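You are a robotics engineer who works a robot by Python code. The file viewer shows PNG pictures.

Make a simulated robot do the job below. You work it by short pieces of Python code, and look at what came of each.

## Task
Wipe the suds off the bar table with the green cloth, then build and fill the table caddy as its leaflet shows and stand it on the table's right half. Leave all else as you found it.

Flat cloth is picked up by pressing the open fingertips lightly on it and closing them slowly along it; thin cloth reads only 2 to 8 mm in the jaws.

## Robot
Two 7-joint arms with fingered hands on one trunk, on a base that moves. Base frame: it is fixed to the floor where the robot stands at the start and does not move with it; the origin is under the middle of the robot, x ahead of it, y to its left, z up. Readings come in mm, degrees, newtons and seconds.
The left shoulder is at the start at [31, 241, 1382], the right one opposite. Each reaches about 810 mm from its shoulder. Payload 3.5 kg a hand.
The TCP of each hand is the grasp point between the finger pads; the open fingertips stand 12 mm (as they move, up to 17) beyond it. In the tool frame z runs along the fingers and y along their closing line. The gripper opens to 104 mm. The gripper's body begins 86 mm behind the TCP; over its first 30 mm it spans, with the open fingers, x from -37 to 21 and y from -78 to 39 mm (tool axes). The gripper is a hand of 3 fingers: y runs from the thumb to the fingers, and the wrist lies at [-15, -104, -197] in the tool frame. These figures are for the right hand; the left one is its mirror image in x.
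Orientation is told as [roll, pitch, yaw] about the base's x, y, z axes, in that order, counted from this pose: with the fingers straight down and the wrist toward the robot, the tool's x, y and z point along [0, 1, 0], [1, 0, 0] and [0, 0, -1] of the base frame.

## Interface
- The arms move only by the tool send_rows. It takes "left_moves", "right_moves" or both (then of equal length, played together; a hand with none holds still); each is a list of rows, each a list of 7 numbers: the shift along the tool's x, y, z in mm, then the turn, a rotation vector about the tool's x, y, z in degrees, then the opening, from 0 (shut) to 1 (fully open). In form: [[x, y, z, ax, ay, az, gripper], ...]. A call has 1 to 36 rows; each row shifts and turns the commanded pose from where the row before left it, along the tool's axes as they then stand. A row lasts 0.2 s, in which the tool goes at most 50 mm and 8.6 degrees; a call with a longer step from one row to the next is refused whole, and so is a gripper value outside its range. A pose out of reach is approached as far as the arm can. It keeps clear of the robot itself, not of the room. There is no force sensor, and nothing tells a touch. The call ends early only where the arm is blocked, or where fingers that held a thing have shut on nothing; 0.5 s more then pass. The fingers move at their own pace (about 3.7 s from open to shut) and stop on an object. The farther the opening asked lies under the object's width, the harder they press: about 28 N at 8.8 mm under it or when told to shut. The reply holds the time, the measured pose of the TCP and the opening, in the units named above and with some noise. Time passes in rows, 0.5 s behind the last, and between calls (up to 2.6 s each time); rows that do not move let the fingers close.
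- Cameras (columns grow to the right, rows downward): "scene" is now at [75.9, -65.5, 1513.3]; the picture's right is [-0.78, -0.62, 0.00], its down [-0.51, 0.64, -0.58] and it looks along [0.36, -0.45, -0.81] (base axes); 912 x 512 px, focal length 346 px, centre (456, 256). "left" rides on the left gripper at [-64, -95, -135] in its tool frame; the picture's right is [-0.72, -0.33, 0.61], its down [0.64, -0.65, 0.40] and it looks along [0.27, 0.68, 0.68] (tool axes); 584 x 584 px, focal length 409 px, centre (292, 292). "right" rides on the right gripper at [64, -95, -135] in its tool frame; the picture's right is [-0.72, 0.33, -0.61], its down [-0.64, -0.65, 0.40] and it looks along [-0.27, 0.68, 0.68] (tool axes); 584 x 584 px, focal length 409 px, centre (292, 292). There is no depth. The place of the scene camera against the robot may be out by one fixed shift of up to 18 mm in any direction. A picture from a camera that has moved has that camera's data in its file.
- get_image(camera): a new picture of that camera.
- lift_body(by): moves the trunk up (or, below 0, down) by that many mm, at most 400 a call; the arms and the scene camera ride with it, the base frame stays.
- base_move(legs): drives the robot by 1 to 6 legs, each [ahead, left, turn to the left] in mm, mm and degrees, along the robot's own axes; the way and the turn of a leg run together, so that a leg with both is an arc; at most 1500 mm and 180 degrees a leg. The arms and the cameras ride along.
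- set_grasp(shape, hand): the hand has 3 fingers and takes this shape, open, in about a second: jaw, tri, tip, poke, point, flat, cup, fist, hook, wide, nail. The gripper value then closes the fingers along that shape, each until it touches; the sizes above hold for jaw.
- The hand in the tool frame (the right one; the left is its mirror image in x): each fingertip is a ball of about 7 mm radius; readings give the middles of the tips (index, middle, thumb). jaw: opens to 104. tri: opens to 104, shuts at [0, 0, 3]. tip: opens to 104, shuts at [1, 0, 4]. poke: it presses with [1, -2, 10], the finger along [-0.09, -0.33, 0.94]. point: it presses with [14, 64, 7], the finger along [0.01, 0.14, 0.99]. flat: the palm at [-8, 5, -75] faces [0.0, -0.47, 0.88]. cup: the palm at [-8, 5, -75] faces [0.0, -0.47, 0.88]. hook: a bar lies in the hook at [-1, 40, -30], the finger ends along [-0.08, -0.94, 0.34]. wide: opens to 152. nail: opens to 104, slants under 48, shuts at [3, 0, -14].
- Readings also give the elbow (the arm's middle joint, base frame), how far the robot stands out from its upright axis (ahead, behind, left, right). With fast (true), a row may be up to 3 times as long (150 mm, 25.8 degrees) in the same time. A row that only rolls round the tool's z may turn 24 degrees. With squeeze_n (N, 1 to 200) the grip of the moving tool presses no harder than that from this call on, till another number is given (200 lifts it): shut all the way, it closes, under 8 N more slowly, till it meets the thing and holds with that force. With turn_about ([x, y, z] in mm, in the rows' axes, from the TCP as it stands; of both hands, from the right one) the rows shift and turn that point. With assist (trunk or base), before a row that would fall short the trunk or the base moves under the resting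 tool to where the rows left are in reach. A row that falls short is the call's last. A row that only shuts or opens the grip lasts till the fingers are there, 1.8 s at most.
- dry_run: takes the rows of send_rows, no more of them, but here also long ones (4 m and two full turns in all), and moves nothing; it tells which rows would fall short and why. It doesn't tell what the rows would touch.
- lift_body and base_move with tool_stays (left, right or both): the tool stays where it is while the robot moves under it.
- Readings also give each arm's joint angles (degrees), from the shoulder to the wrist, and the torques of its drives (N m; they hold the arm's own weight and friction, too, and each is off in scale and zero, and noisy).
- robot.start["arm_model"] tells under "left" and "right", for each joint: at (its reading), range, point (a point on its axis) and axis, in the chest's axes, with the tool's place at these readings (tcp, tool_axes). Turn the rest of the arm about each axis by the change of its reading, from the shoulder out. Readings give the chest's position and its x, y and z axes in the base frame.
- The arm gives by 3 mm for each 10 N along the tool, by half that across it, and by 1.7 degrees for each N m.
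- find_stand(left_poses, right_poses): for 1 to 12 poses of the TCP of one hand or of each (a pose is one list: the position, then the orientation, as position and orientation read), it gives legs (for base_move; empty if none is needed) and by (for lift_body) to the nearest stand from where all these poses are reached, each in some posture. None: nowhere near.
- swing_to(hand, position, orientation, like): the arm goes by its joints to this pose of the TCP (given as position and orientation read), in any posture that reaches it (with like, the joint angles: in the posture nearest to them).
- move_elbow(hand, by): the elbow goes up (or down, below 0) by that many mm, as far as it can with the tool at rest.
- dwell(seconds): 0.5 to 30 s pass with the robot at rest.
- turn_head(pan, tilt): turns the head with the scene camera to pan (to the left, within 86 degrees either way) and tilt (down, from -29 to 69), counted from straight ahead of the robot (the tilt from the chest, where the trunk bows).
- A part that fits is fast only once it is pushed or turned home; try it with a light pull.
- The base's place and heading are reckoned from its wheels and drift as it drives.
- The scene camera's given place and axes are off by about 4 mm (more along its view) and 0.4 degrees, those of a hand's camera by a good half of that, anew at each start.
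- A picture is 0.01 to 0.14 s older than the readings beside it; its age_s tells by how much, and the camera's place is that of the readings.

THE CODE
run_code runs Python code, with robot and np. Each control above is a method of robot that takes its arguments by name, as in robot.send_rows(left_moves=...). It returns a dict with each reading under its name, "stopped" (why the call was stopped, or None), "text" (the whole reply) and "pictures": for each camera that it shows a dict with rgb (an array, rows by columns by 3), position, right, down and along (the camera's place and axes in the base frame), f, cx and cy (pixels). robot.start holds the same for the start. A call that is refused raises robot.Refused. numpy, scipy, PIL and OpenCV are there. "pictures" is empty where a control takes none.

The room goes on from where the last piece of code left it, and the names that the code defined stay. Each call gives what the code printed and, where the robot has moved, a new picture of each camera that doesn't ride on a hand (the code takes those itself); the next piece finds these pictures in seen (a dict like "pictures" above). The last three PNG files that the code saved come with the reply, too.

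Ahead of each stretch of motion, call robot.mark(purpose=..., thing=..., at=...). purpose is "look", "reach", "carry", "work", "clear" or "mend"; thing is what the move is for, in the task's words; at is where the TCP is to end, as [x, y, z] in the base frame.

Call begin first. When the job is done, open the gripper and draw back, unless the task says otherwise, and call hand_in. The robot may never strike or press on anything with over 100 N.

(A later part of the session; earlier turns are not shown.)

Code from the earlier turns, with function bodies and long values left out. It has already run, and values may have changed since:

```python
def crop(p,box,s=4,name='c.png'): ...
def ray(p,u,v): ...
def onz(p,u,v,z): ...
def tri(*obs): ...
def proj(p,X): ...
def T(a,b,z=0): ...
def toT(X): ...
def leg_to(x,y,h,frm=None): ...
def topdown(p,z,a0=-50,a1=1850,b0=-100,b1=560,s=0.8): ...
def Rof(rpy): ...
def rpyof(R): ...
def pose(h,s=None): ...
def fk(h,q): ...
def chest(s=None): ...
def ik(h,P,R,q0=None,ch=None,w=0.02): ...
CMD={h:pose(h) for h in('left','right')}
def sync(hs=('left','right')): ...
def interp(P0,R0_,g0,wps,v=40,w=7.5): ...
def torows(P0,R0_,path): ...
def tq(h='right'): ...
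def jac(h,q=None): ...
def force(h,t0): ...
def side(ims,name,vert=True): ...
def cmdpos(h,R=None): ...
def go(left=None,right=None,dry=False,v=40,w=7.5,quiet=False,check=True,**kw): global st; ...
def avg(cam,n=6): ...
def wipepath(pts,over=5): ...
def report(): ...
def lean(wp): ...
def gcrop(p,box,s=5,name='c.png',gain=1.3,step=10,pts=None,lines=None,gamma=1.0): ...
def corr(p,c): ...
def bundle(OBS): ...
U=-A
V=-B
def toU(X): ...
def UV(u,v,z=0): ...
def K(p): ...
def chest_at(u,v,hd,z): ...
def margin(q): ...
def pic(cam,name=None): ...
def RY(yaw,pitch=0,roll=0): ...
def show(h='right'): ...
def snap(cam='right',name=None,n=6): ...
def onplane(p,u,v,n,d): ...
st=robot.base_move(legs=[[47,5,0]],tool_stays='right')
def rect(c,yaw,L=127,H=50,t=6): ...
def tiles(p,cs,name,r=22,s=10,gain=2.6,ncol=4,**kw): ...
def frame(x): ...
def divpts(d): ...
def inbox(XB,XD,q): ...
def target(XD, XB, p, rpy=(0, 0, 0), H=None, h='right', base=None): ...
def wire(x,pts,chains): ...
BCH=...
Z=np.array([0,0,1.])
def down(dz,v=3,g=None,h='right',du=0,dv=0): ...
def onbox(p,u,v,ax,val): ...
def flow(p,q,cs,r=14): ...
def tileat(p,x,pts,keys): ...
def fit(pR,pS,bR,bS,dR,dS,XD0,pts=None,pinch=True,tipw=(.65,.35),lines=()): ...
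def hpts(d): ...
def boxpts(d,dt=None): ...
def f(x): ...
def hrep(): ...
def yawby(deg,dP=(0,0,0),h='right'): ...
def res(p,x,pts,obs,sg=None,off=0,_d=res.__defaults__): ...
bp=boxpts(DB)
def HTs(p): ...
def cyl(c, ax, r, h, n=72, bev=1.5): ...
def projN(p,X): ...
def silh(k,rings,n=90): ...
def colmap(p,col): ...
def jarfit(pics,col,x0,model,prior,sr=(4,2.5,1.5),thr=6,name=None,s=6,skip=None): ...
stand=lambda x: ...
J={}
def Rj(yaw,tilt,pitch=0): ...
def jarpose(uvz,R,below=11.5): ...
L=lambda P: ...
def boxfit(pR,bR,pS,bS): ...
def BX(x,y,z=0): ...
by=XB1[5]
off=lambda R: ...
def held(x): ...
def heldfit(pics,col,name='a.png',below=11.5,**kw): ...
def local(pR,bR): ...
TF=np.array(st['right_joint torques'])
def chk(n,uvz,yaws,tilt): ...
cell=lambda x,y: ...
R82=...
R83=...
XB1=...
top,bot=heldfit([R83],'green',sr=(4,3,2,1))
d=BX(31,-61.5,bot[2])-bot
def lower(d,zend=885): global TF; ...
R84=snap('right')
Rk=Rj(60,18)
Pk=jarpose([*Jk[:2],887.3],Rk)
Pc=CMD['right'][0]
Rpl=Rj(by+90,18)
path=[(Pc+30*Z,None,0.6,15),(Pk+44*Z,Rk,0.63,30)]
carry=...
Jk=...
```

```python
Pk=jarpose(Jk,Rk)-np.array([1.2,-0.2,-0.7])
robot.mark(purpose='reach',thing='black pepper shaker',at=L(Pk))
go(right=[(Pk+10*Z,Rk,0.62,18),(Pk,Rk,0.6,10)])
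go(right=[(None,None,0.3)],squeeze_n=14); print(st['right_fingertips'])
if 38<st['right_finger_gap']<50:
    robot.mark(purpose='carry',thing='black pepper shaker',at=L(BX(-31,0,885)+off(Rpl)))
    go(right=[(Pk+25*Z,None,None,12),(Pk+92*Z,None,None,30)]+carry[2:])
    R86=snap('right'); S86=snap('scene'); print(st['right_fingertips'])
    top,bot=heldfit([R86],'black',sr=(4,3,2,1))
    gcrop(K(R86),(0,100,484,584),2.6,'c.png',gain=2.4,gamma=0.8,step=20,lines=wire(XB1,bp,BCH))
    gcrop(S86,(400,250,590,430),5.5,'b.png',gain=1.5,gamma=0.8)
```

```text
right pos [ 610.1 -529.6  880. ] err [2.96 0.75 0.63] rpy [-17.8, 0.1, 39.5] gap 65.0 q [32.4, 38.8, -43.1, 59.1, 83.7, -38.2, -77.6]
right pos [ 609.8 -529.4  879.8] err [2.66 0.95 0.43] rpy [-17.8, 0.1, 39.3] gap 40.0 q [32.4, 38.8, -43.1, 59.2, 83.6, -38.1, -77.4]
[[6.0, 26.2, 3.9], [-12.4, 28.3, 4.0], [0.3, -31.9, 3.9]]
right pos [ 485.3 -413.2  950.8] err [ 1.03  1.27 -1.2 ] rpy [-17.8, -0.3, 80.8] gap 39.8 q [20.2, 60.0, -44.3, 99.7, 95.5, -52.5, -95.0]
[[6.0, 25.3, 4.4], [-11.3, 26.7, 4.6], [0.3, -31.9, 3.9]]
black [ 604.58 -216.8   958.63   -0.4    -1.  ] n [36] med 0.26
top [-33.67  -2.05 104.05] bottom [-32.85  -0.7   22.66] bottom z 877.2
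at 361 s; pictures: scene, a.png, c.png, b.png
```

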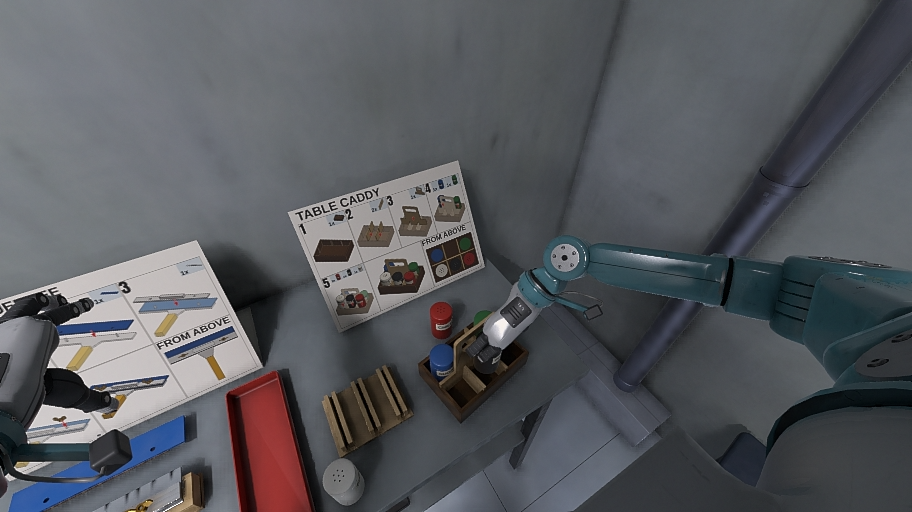

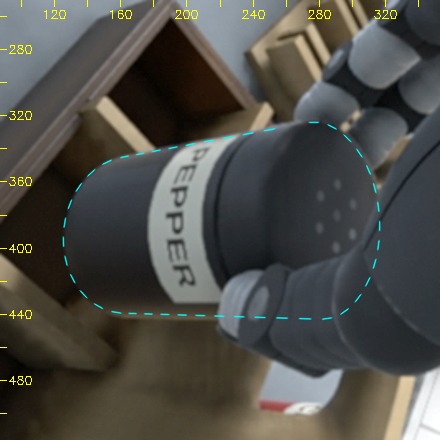

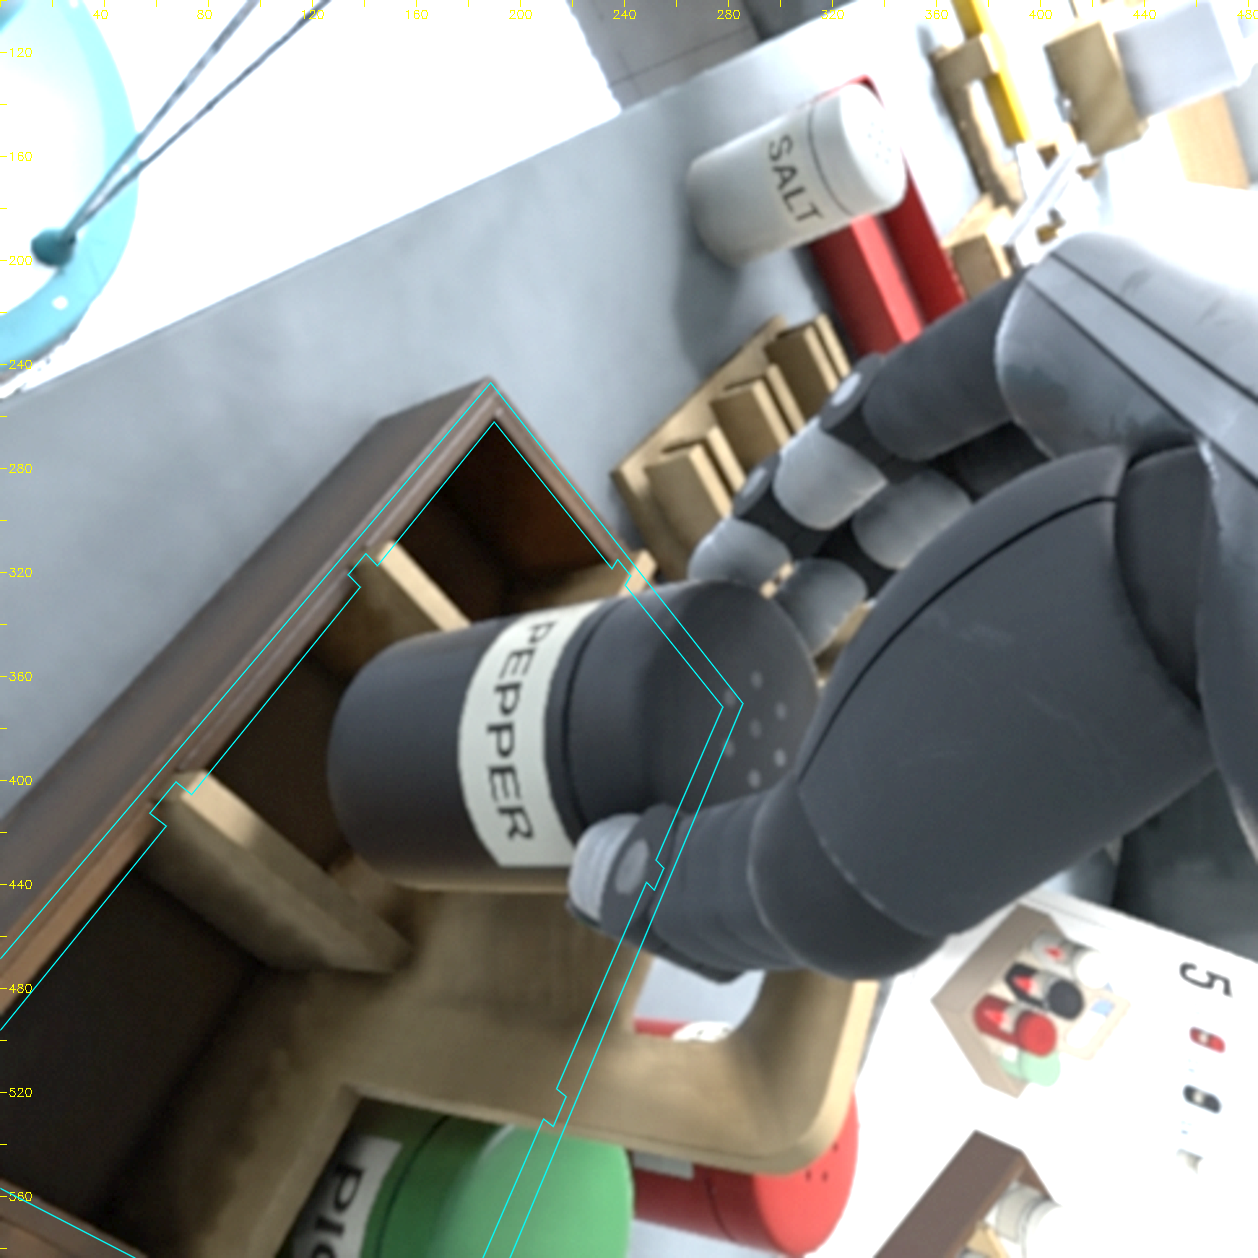

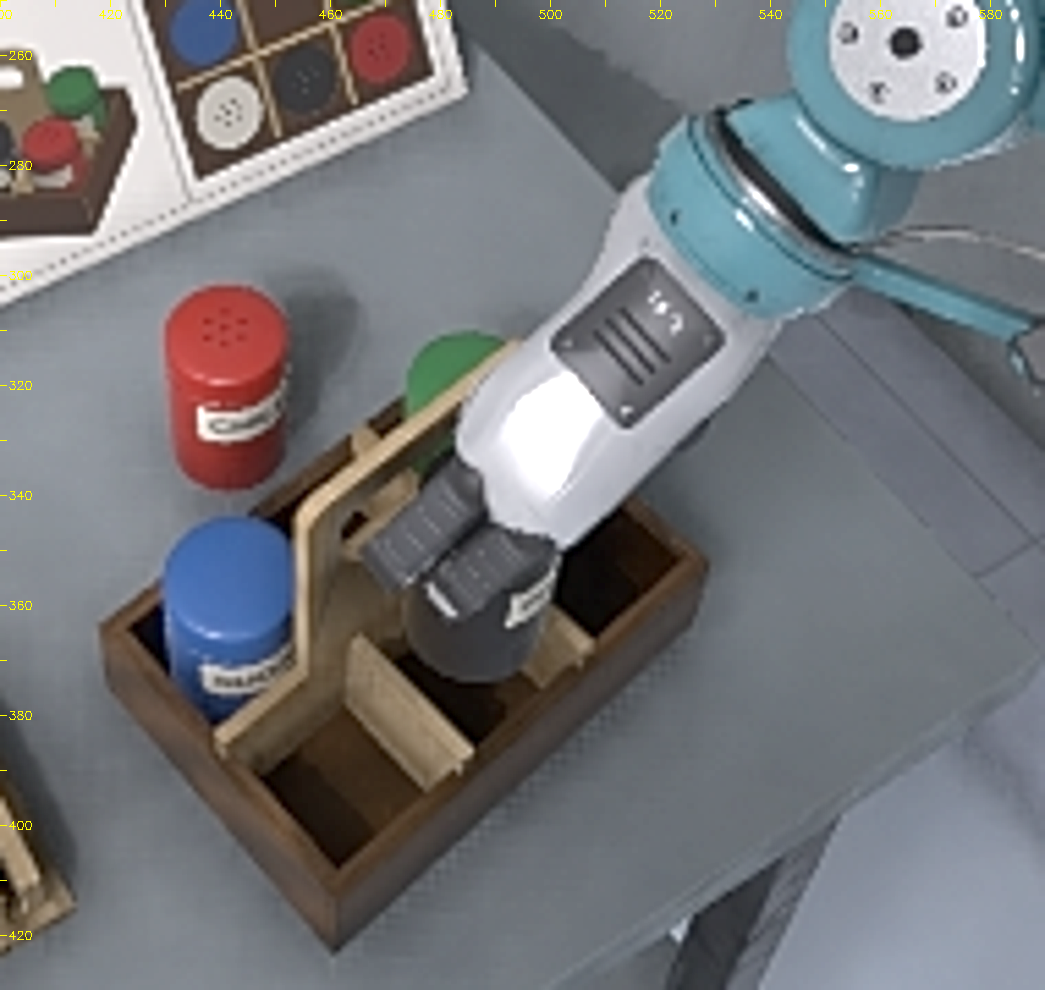

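```python
XB1=local(R86,{'NLo':(187.7,245),'NLi':(190.3,260.3),'DLtnl':(151,308.5),'DRtnl':(79,396.5)})
top,bot=heldfit([R86],'black',sr=(4,3,2,1),name=None)
d=BX(-31,0.3,bot[2])-bot; print('shift',toU(d),'drop',bot[2]-(XB1[2]-41.8))
if np.linalg.norm(d)<5:
    lower(d,885.7)
    R87=snap('right'); S87=snap('scene')
    gcrop(R87,(0,100,484,584),2.2,'b.png',gain=2.2,gamma=0.8,step=20)
```

```text
box here [ 636.17 -206.56  853.48   -0.02    0.01   11.5 ] rms 0.4
black [ 604.58 -216.8   958.63   -0.4    -1.  ] n [36] med 0.26
top [-33.02  -3.77 105.14] bottom [-32.17  -2.46  23.75] bottom z 877.2
shift [0.59 2.93 0.  ] drop 65.55765125516302
right pos [ 488.8 -411.8  886.9] err [2.94 0.14 1.2 ] rpy [-18.0, 0.2, 80.7] gap 40.1 q [18.3, 52.3, -46.0, 88.1, 94.2, -50.0, -103.9]
[[6.0, 25.3, 4.4], [-10.7, 28.6, 3.1], [0.3, -31.9, 3.9]] [0.18 0.47 6.91]
at 363 s; pictures: scene, b.png
```

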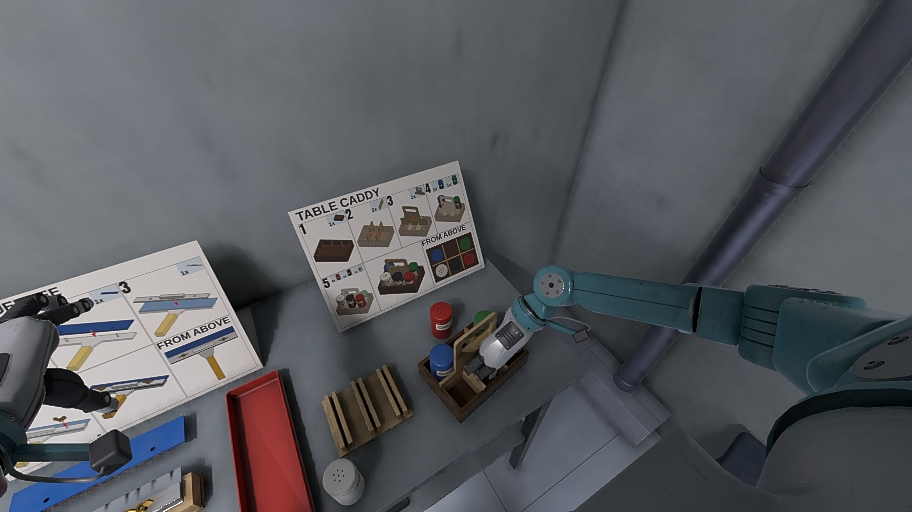

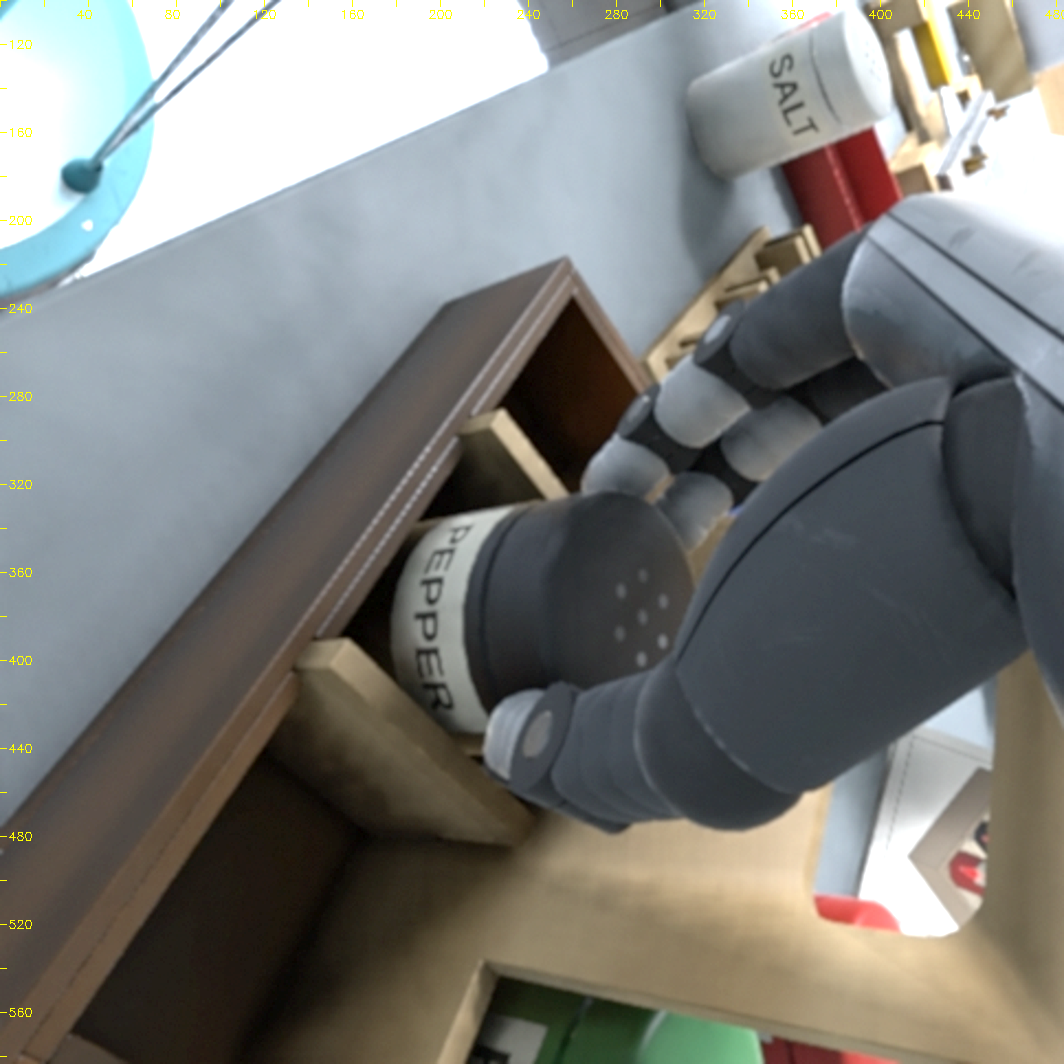

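```python
Jw,_=jarfit([R86,S86],'white',[*J['white'][:2],887,24.4],stand,[20,20,1,0.3])
Rw=Rj(60,15); Pw=jarpose([*Jw[:2],887.3],Rw); Pc=CMD['right'][0]; Rpl=Rj(by+45,15)
path=[(Pc+30*Z-5*U,None,0.6,15),(UV(570,-130,940),Rj(90,17),0.68,40),(Pw+44*Z,Rw,0.7,42)]
carry=[(Pw+25*Z,None,None,12),(Pw+72*Z-30*V,None,None,30),(BX(-42,110,958),Rpl,None,42),(BX(-33,64,952)+off(Rpl),None,None,20)]
if go(right=path+[(Pw,None,None)]+carry+[(BX(-31,61,885),None,None)],dry=True):
    robot.mark(purpose='clear',thing='black pepper shaker',at=L(path[0][0]))
    go(right=[(None,None,0.58)])
    robot.mark(purpose='reach',thing='white salt shaker',at=L(Pw))
    go(right=path)
    R88=snap('right'); S88=snap('scene')
    Jw,_=jarfit([R88],'white',[*Jw[:2],887,24.4],stand,[20,20,1,0.2],name='a.png')
    gcrop(R88,(0,0,584,584),1.6,'b.png',gain=1.6,gamma=0.8,step=20)
    show('right')
```

```text
white [557.23  95.63 887.31  25.17] n [66, 90] med 0.47
29 rows (step 1 ) ['every row is in reach']
right pos [ 485.7 -411.2  884.5] err [-0.16  0.74 -1.2 ] rpy [-17.8, 0.2, 80.7] gap 61.7 q [18.2, 52.2, -46.0, 87.9, 94.1, -50.0, -104.0]
right pos [ 554.  -104.8  921.4] err [ 0.25  0.63 -1.68] rpy [-15.0, 0.2, 39.1] gap 71.6 q [7.6, 6.6, -54.1, 104.4, -1.5, -64.3, -7.8]
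white [555.11 101.15 886.25  25.49] n [88] med 0.23
   right uv [555.28  97.79 921.4 ] cmd [555.27  97.11 923.08] rpy [-15.    0.2  59.8] elbow [ 312.08 -200.96 1084.5 ]
at 367 s; pictures: scene, a.png, b.png
```

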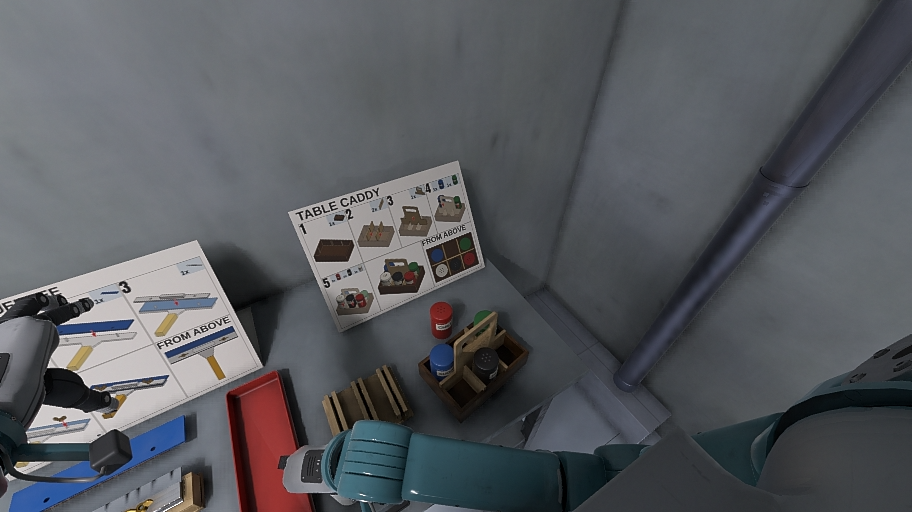

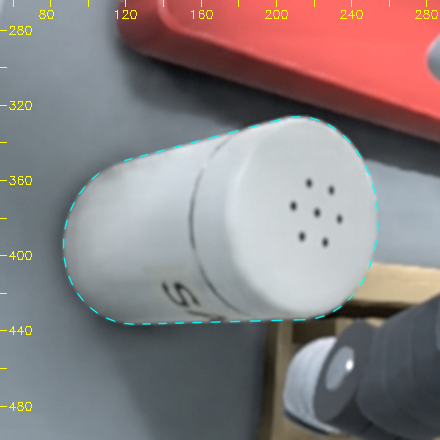

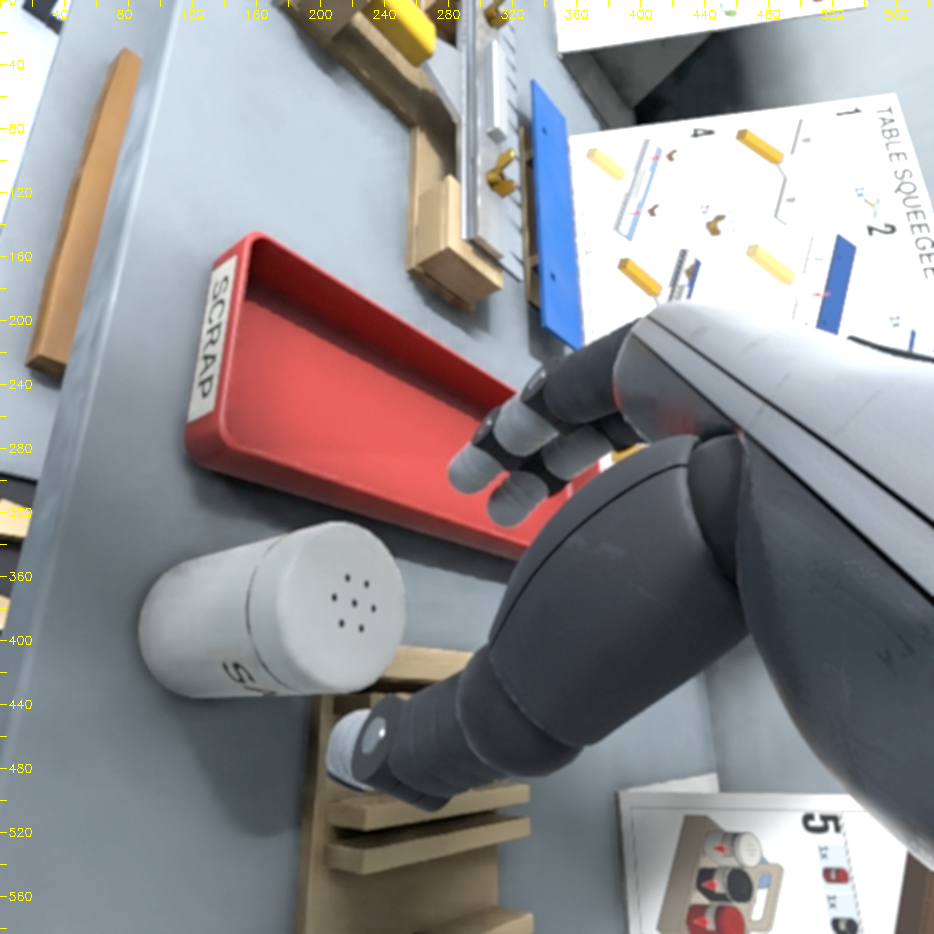

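```python
Pw=jarpose([555.3,100.3,887],Rw)-np.array([1.0,0.6,0])
robot.mark(purpose='reach',thing='white salt shaker',at=L(Pw))
go(right=[(Pw+14*Z,Rw,0.66,16),(Pw,Rw,0.62,8)])
go(right=[(None,None,0.3)],squeeze_n=14); print(st['right_fingertips'])
if 38<st['right_finger_gap']<50:
    robot.mark(purpose='carry',thing='white salt shaker',at=L(BX(-31,61.3,885)+off(Rpl)))
    go(right=[(Pw+25*Z,None,None,12),(Pw+74*Z-25*V,None,None,30)]+carry[2:])
    R89=snap('right'); S89=snap('scene'); print(st['right_fingertips'])
    top,bot=heldfit([R89],'white',sr=(4,3,2,1))
    gcrop(K(R89),(0,100,484,584),2.6,'c.png',gain=2.0,gamma=0.8,step=20,lines=wire(XB1,bp,BCH))
```

```text
right pos [ 553.2 -100.8  879.8] err [0.6  0.19 1.02] rpy [-15.0, 0.1, 39.2] gap 64.0 q [6.6, 6.1, -54.8, 95.8, -3.1, -55.6, -7.0]
right pos [ 553.7 -101.1  880.1] err [ 1.1  -0.11  1.32] rpy [-15.0, 0.0, 39.2] gap 41.8 q [6.7, 6.1, -54.7, 95.8, -3.0, -55.6, -7.0]
[[6.8, 26.5, 3.6], [-11.1, 29.1, 3.8], [-0.3, -31.0, 3.2]]
right pos [ 499.7 -346.4  952.5] err [1.13 1.09 0.5 ] rpy [-15.0, 0.2, 35.7] gap 42.8 q [1.6, 45.0, -31.9, 120.5, 32.7, -52.8, -17.4]
[[5.2, 27.3, 4.2], [-11.8, 27.5, 4.1], [-0.3, -31.0, 3.2]]
white [ 584.05 -152.87  964.63   -2.75   -1.31] n [63] med 0.28
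top [-40.39  62.96 111.16] bottom [-36.18  64.04  29.88] bottom z 883.3
at 372 s; pictures: scene, a.png, c.png
```

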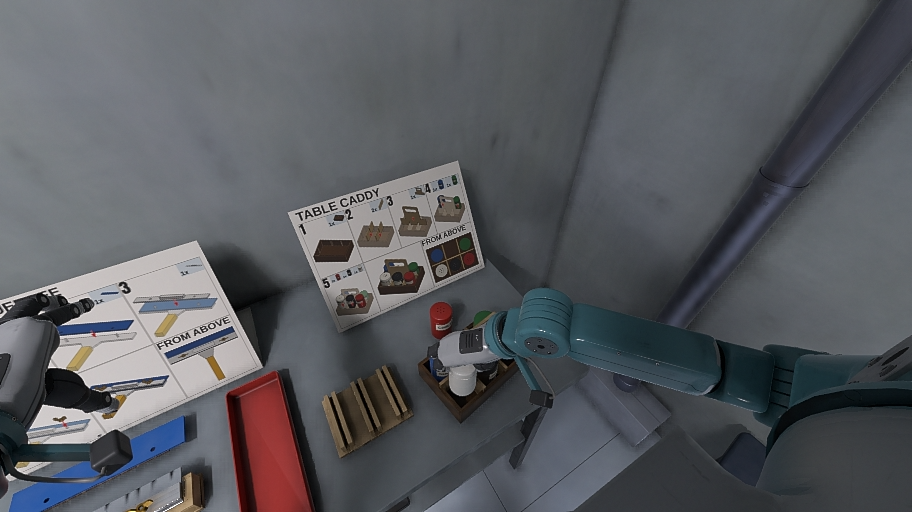

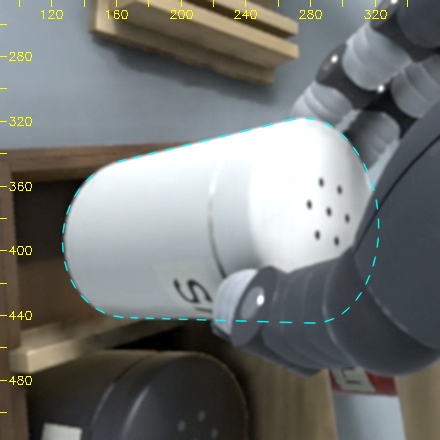

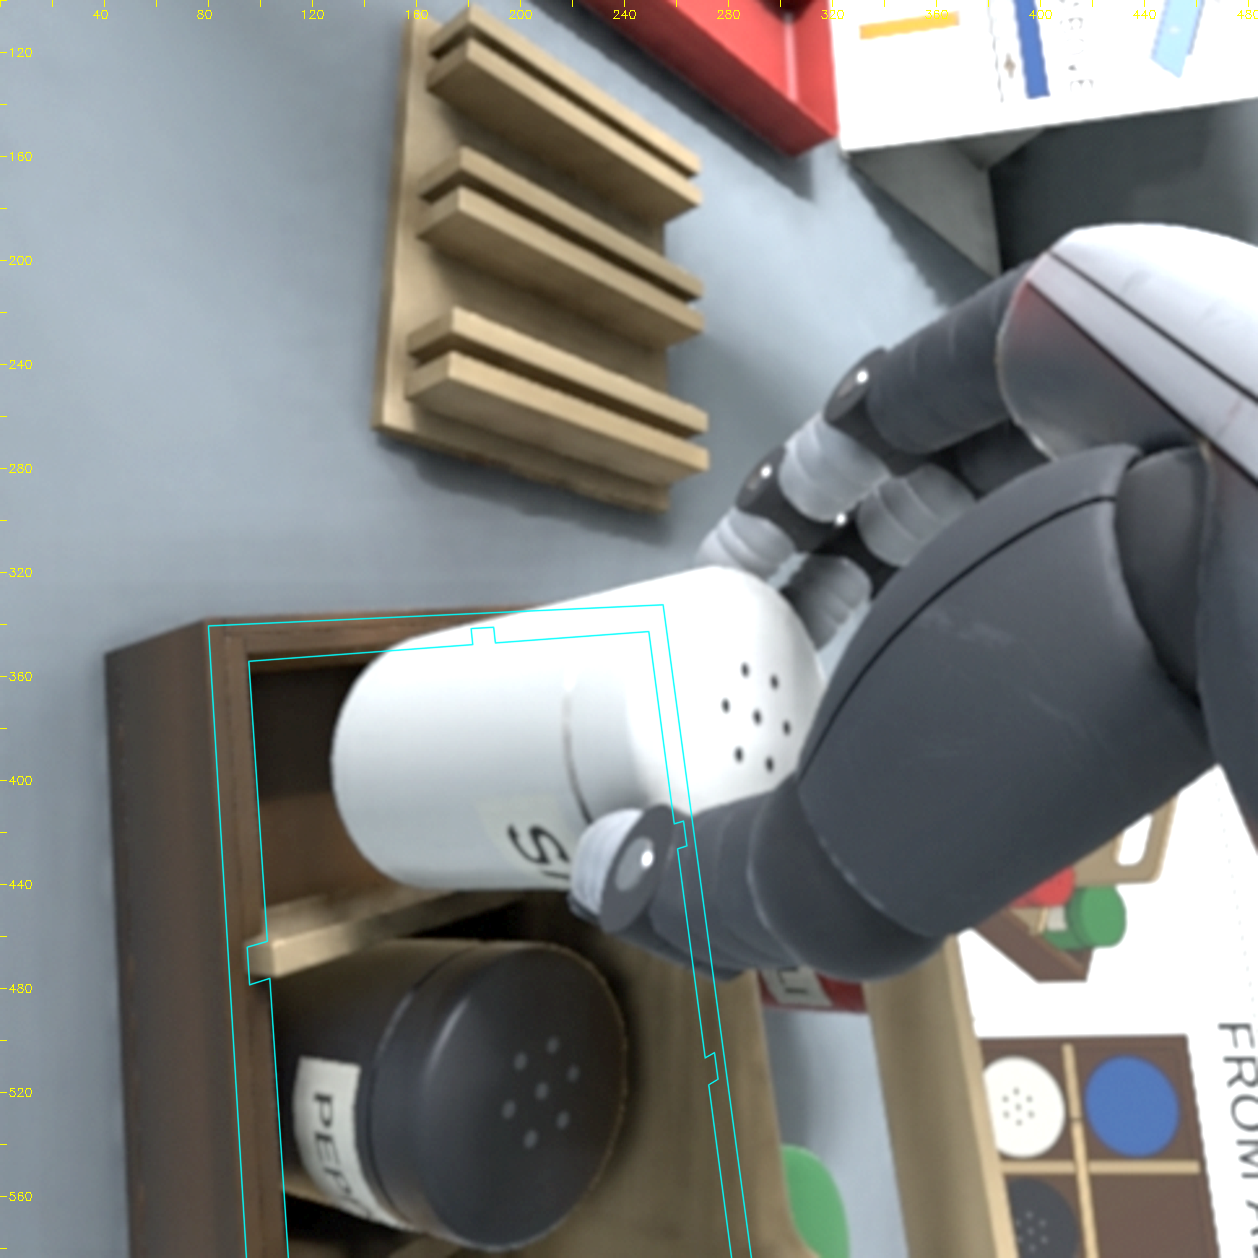

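```python
XB1=local(R89,{'NLo':(79,338.3),'NLi':(94.7,352.3),'nLor':(94.5,476.5)})
_held=held
def held(x): return cyl(UV(*x[:3]),UV(np.tan(np.radians(x[3])),np.tan(np.radians(x[4])),1)-UV(0,0,0),25.2,82.4)
top,bot=heldfit([R89],'white',sr=(4,3,2,1)); held=_held
d=BX(-31,61.5,bot[2])-bot; print('shift',toU(d),'drop',bot[2]-(XB1[2]-41.8))
if np.linalg.norm(d)<5:
    lower(d,885.7)
    R90=snap('right'); S90=snap('scene')
    gcrop(R90,(0,100,484,584),2.2,'b.png',gain=2.0,gamma=0.8,step=20)
```

```text
box here [ 635.16 -205.62  853.77   -0.01    0.01   11.4 ] rms 0.12
white [ 589.28 -151.87  960.79   -1.42   -0.96] n [64] med 0.25
top [-34.36  61.74 107.03] bottom [-32.07  62.7   24.66] bottom z 878.4
shift [ 1.28 -0.98  0.  ] drop 66.4577398326727
right pos [ 501.1 -348.8  886.4] err [1.68 0.06 0.7 ] rpy [-15.1, 0.2, 35.7] gap 42.5 q [0.7, 41.0, -35.7, 107.9, 30.8, -42.4, -22.2]
[[5.2, 27.3, 4.2], [-11.8, 27.5, 4.1], [-0.3, -31.0, 3.2]] [-0.4  -1.27  2.45]
at 374 s; pictures: scene, a.png, b.png
```

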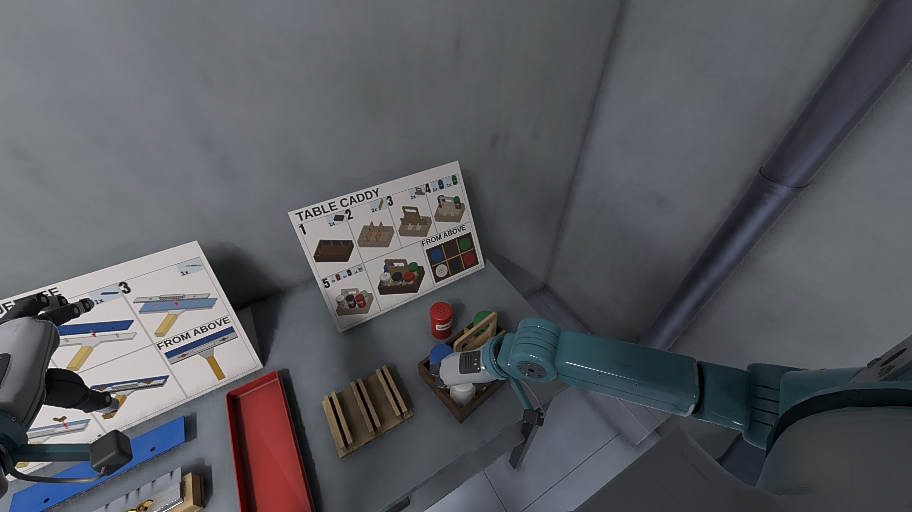

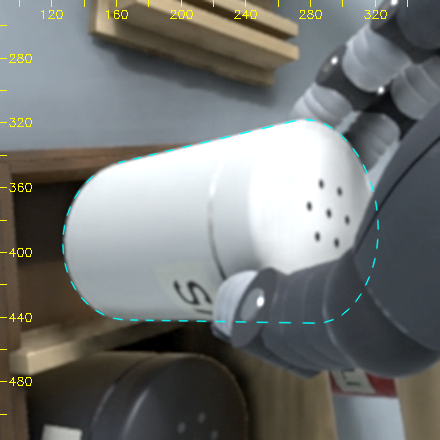

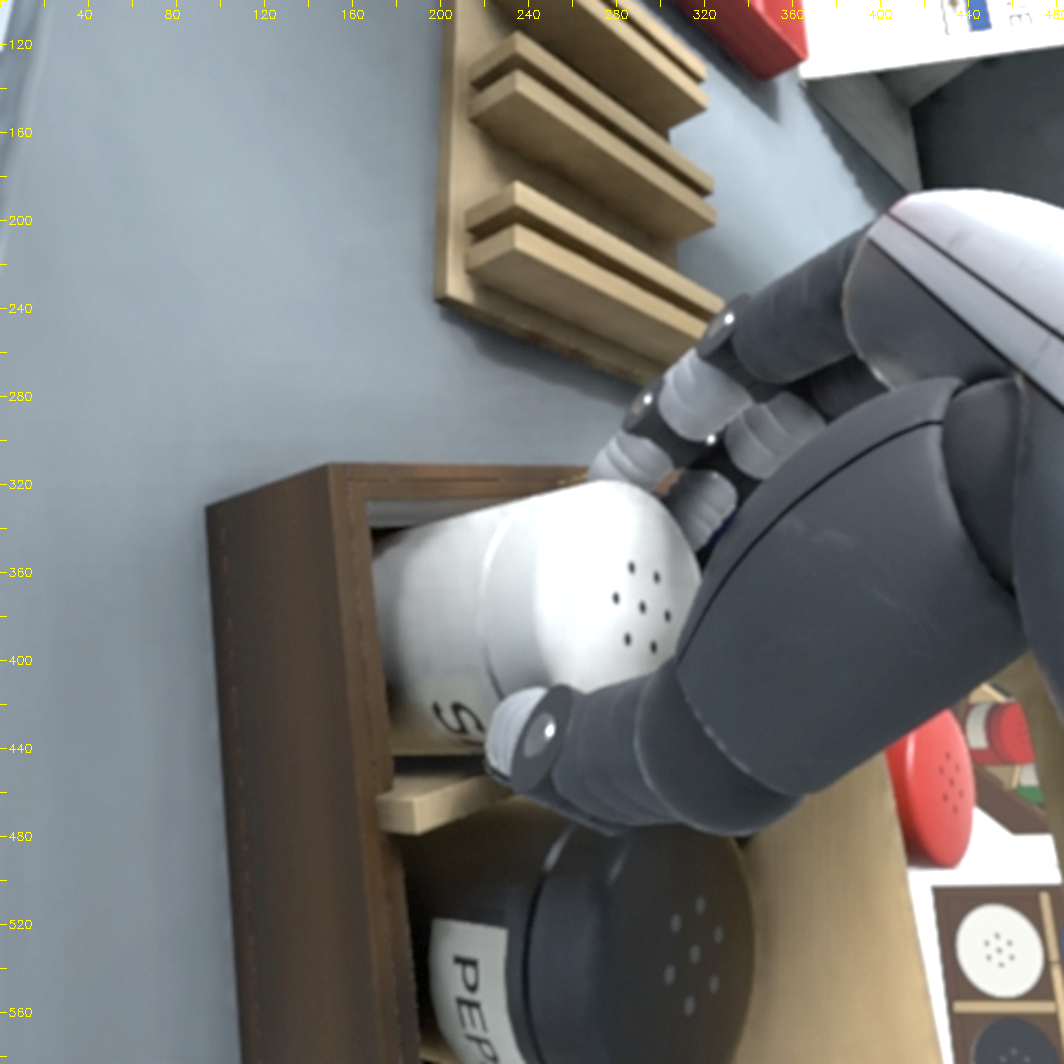

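```python
Rr=Rj(-25,-10); Pr=jarpose(J['red'],Rr); Pc=CMD['right'][0]; Rpl=Rj(by-45,-10)
path=[(Pc+28*Z-3*U+2*V,None,0.5,14),(BX(-30,85,985),Rj(45,12),0.6,35),(BX(45,65,1000),Rj(15,2),0.68,35),(BX(108,5,965),Rj(-15,-7),0.7,35),(Pr+42*Z,Rr,0.7,25)]
carry=[(Pr+25*Z,None,None,12),(BX(122,-30,955),Rpl,None,32),(BX(90,-100,982),None,None,42),(BX(15,-120,982),None,None,40),(BX(-35,-100,968),None,None,30),(BX(-33,-64,952)+off(Rpl),None,None,20)]
if go(right=path+[(Pr,None,None)]+carry+[(BX(-31,-61,885),None,None)],dry=True):
    robot.mark(purpose='clear',thing='white salt shaker',at=L(path[0][0]))
    go(right=[(None,None,0.5)])
    robot.mark(purpose='reach',thing='red chilli shaker',at=L(Pr))
    go(right=path)
    R91=snap('right'); S91=snap('scene')
    Jr,_=jarfit([R91],'red',[*J['red'][:2],887,24.4],stand,[20,20,1,0.2],name='a.png')
    gcrop(R91,(0,0,584,584),1.6,'b.png',gain=1.6,gamma=0.8,step=20)
    show('right')
```

```text
35 rows (step 1 ) ['every row is in reach']
right pos [ 500.8 -348.8  886.2] err [1.38 0.06 0.5 ] rpy [-15.0, 0.3, 35.7] gap 51.6 q [0.7, 41.0, -35.6, 107.9, 30.7, -42.4, -22.2]
right pos [ 644.8 -447.3  922.1] err [2.55 0.34 0.33] rpy [9.9, 0.1, -45.7] gap 72.4 q [17.7, 11.8, -14.0, 84.0, -1.7, -62.7, 43.6]
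red [ 758.26 -191.68  886.79   24.5 ] n [68] med 0.25
   right uv [ 761.28 -190.5   922.1 ] cmd [ 759.02 -191.73  921.77] rpy [  9.9   0.1 -25. ] elbow [ 373.86 -245.07 1107.2 ]
at 380 s; pictures: scene, a.png, b.png
```

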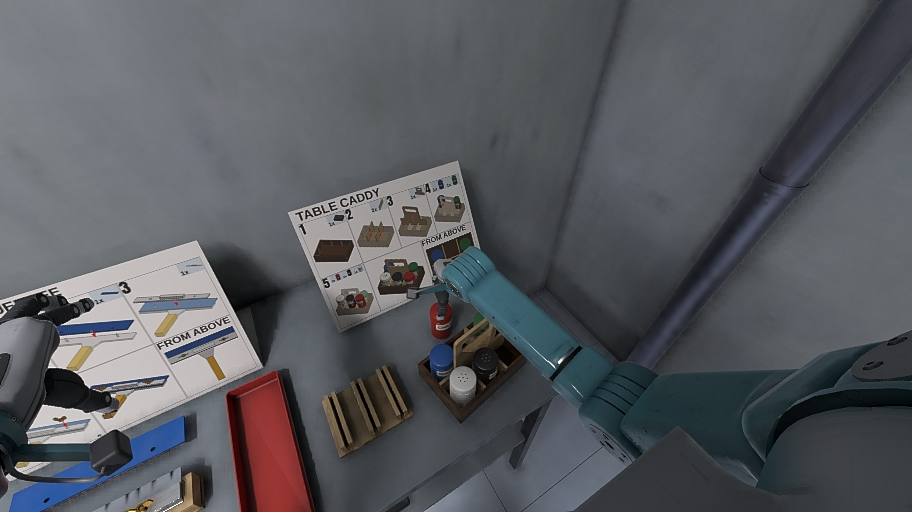

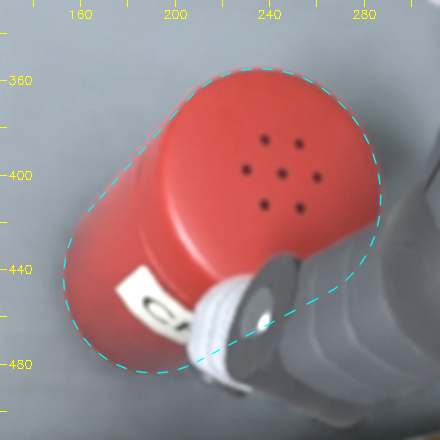

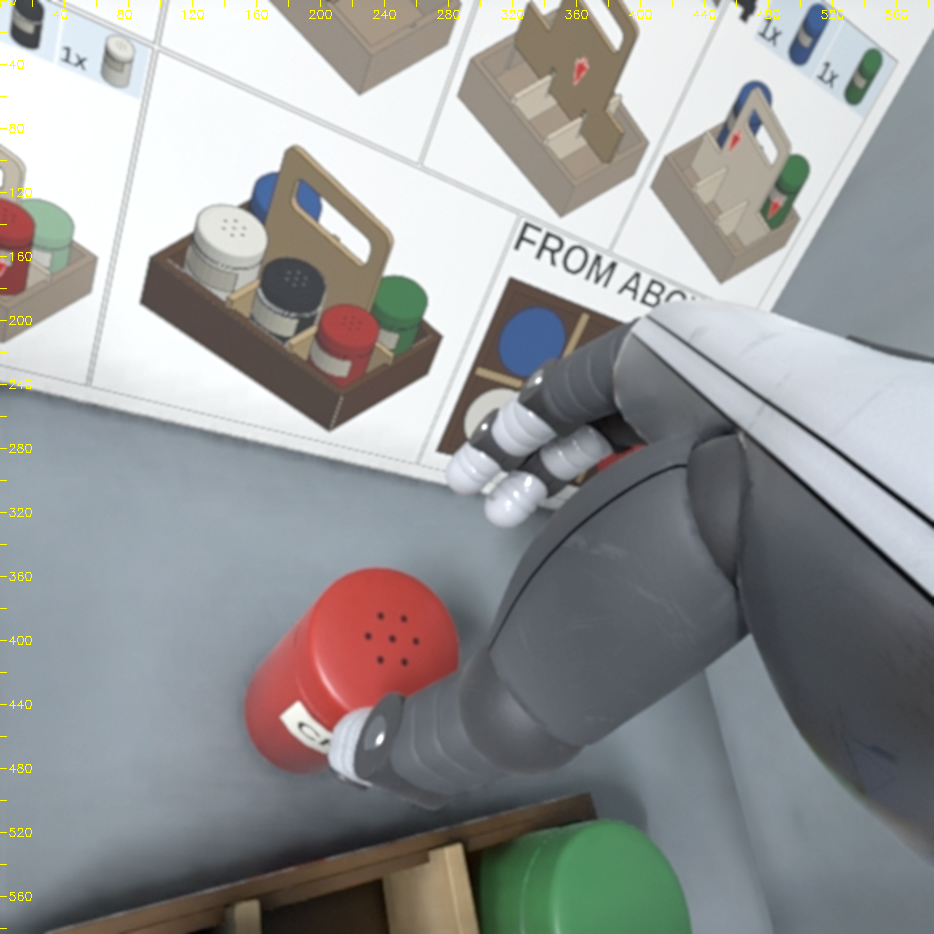

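```python
Pr=jarpose(Jr,Rr)-np.array([1.8,0.2,0])
robot.mark(purpose='reach',thing='red chilli shaker',at=L(Pr))
go(right=[(Pr+12*Z,Rr,0.66,16),(Pr,Rr,0.62,8)])
go(right=[(None,None,0.3)],squeeze_n=14); print(st['right_fingertips'])
if 38<st['right_finger_gap']<50:
    robot.mark(purpose='carry',thing='red chilli shaker',at=L(BX(-31,-61.3,885)+off(Rpl)))
    go(right=[(Pr+25*Z,None,None,12)]+carry[1:])
    R92=snap('right'); S92=snap('scene'); print(st['right_fingertips'])
    top,bot=heldfit([R92],'red',sr=(4,3,2,1))
    gcrop(K(R92),(0,100,484,584),2.6,'c.png',gain=2.0,gamma=0.8,step=20,lines=wire(XB1,bp,BCH))
```

```text
right pos [ 641.8 -447.1  880.4] err [1.25 0.08 1.11] rpy [9.7, 0.2, -45.6] gap 63.4 q [17.5, 11.9, -16.4, 75.9, -2.8, -54.5, 46.8]
right pos [ 641.9 -447.3  880.6] err [ 1.35 -0.12  1.31] rpy [9.7, 0.1, -45.6] gap 42.7 q [17.5, 11.9, -16.4, 75.9, -2.8, -54.5, 46.8]
[[5.6, 28.5, 4.6], [-10.5, 28.5, 2.9], [0.6, -31.3, 3.0]]
right pos [ 480.  -474.8  950.5] err [ 0.59 -0.34 -1.5 ] rpy [9.8, -0.1, -54.3] gap 42.3 q [-11.3, 20.7, -0.1, 118.4, 1.3, -70.7, 47.7]
[[5.6, 28.5, 4.6], [-10.5, 28.5, 2.9], [0.6, -31.3, 3.0]]
red [ 614.27 -274.15  958.81    1.05   -0.02] n [55] med 0.33
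top [-34.05 -63.06 105.02] bottom [-35.48 -62.73  23.63] bottom z 877.4
at 385 s; pictures: scene, a.png, c.png
```

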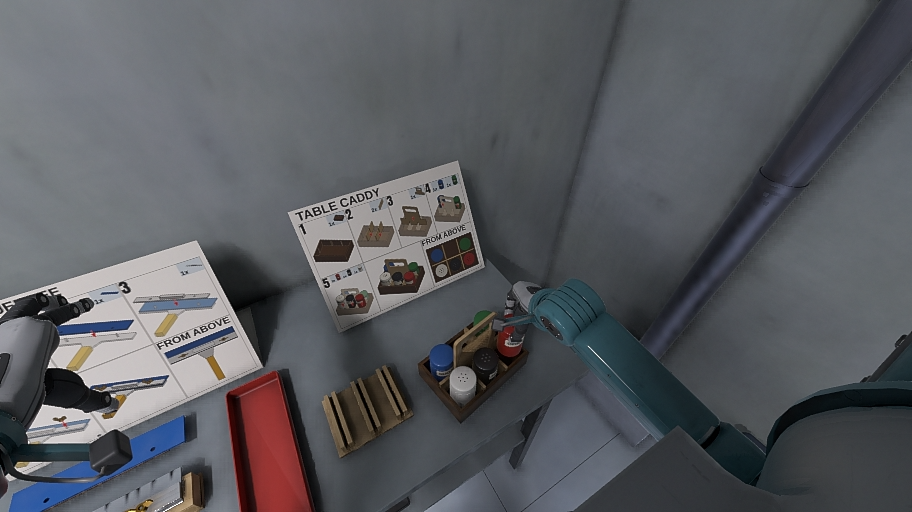

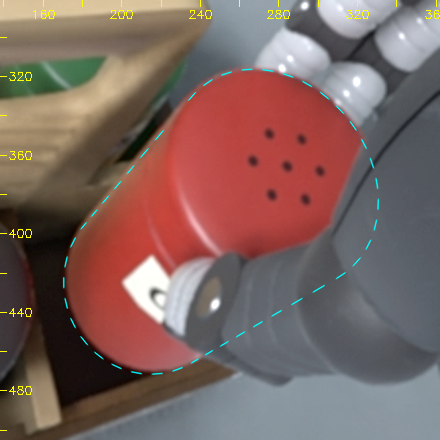

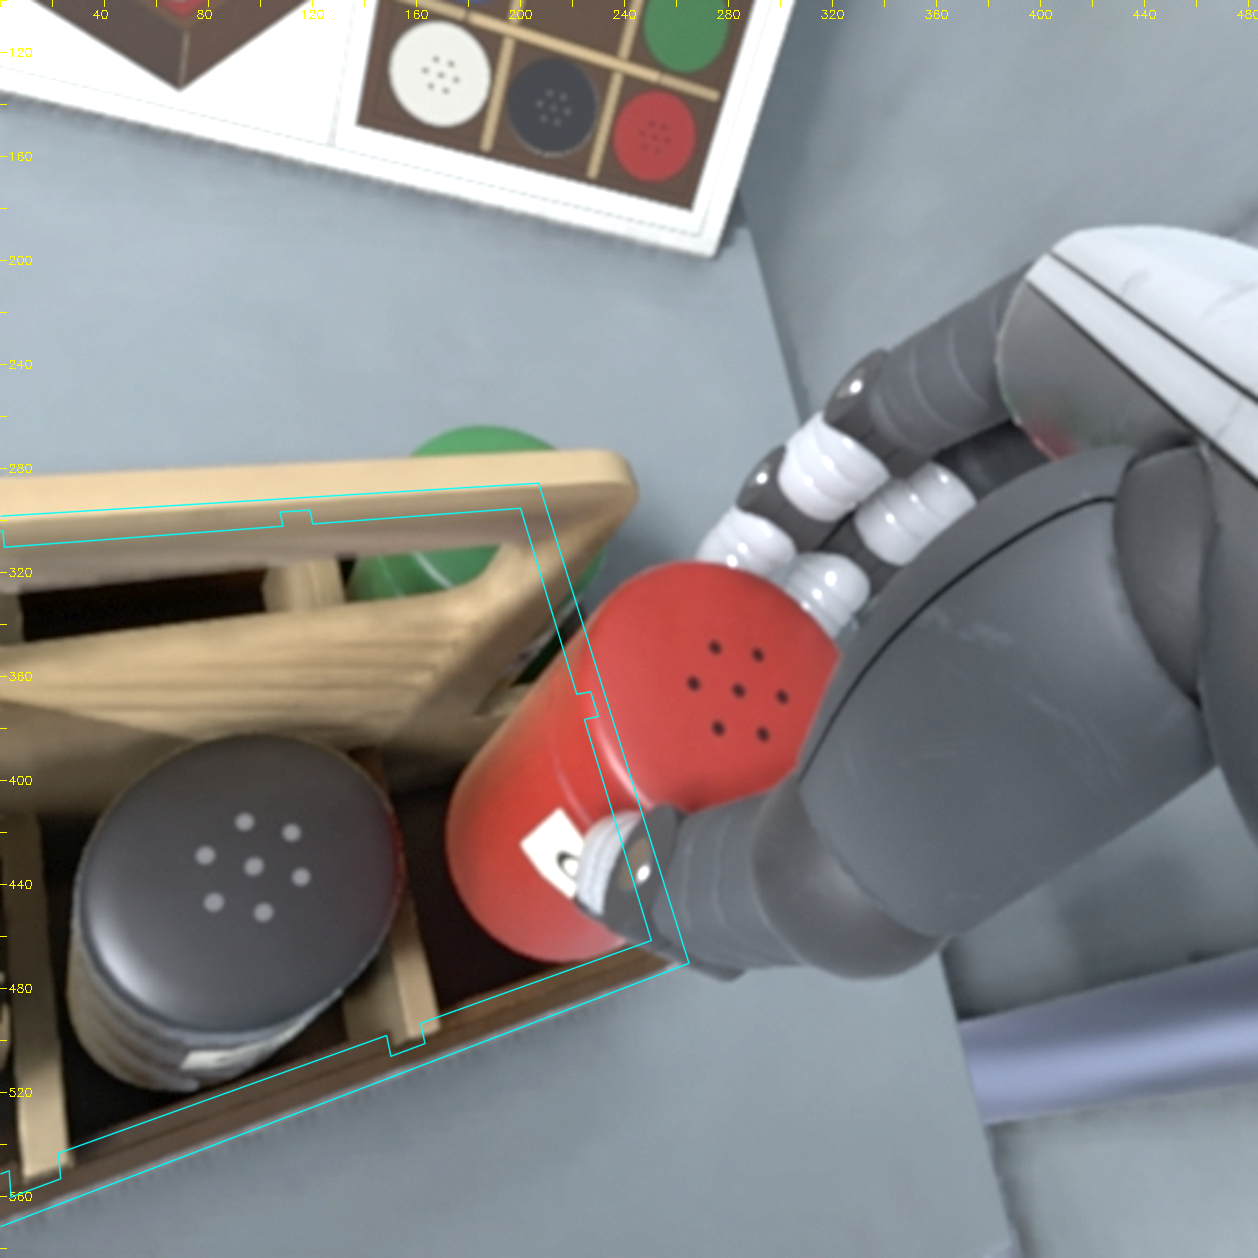

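```python
XB1=local(R92,{'DRtnr':(169.3,495.5),'DRtnl':(156,500.5),'DLtnr':(28,547),'DLtnl':(9.3,553.5)})
top,bot=heldfit([R92],'red',sr=(4,3,2,1),name=None)
d=BX(-31.3,-61.5,bot[2])-bot; print('shift',toU(d),'drop',bot[2]-(XB1[2]-41.8))
if np.linalg.norm(d)<7:
    lower(d,886)
    R93=snap('right'); S93=snap('scene')
    gcrop(R93,(0,100,484,584),2.2,'b.png',gain=2.0,gamma=0.8,step=20)
```

```text
box here [ 636.88 -206.97  851.64   -0.01    0.     11.32] rms 1.0
red [ 614.27 -274.15  958.81    1.05   -0.02] n [55] med 0.33
top [-35.36 -61.44 107.16] bottom [-36.82 -61.12  25.77] bottom z 877.4
shift [5.48 0.7  0.  ] drop 67.57837341048867
right pos [ 486.6 -476.2  886.8] err [ 1.82 -0.47  0.8 ] rpy [9.8, -0.1, -54.3] gap 42.3 q [-10.5, 18.6, -2.8, 105.3, -2.3, -58.4, 49.5]
[[5.6, 28.5, 4.6], [-10.5, 28.5, 2.9], [0.6, -31.3, 3.0]] [-0.4  -0.02  0.88]
at 388 s; pictures: scene, b.png
```

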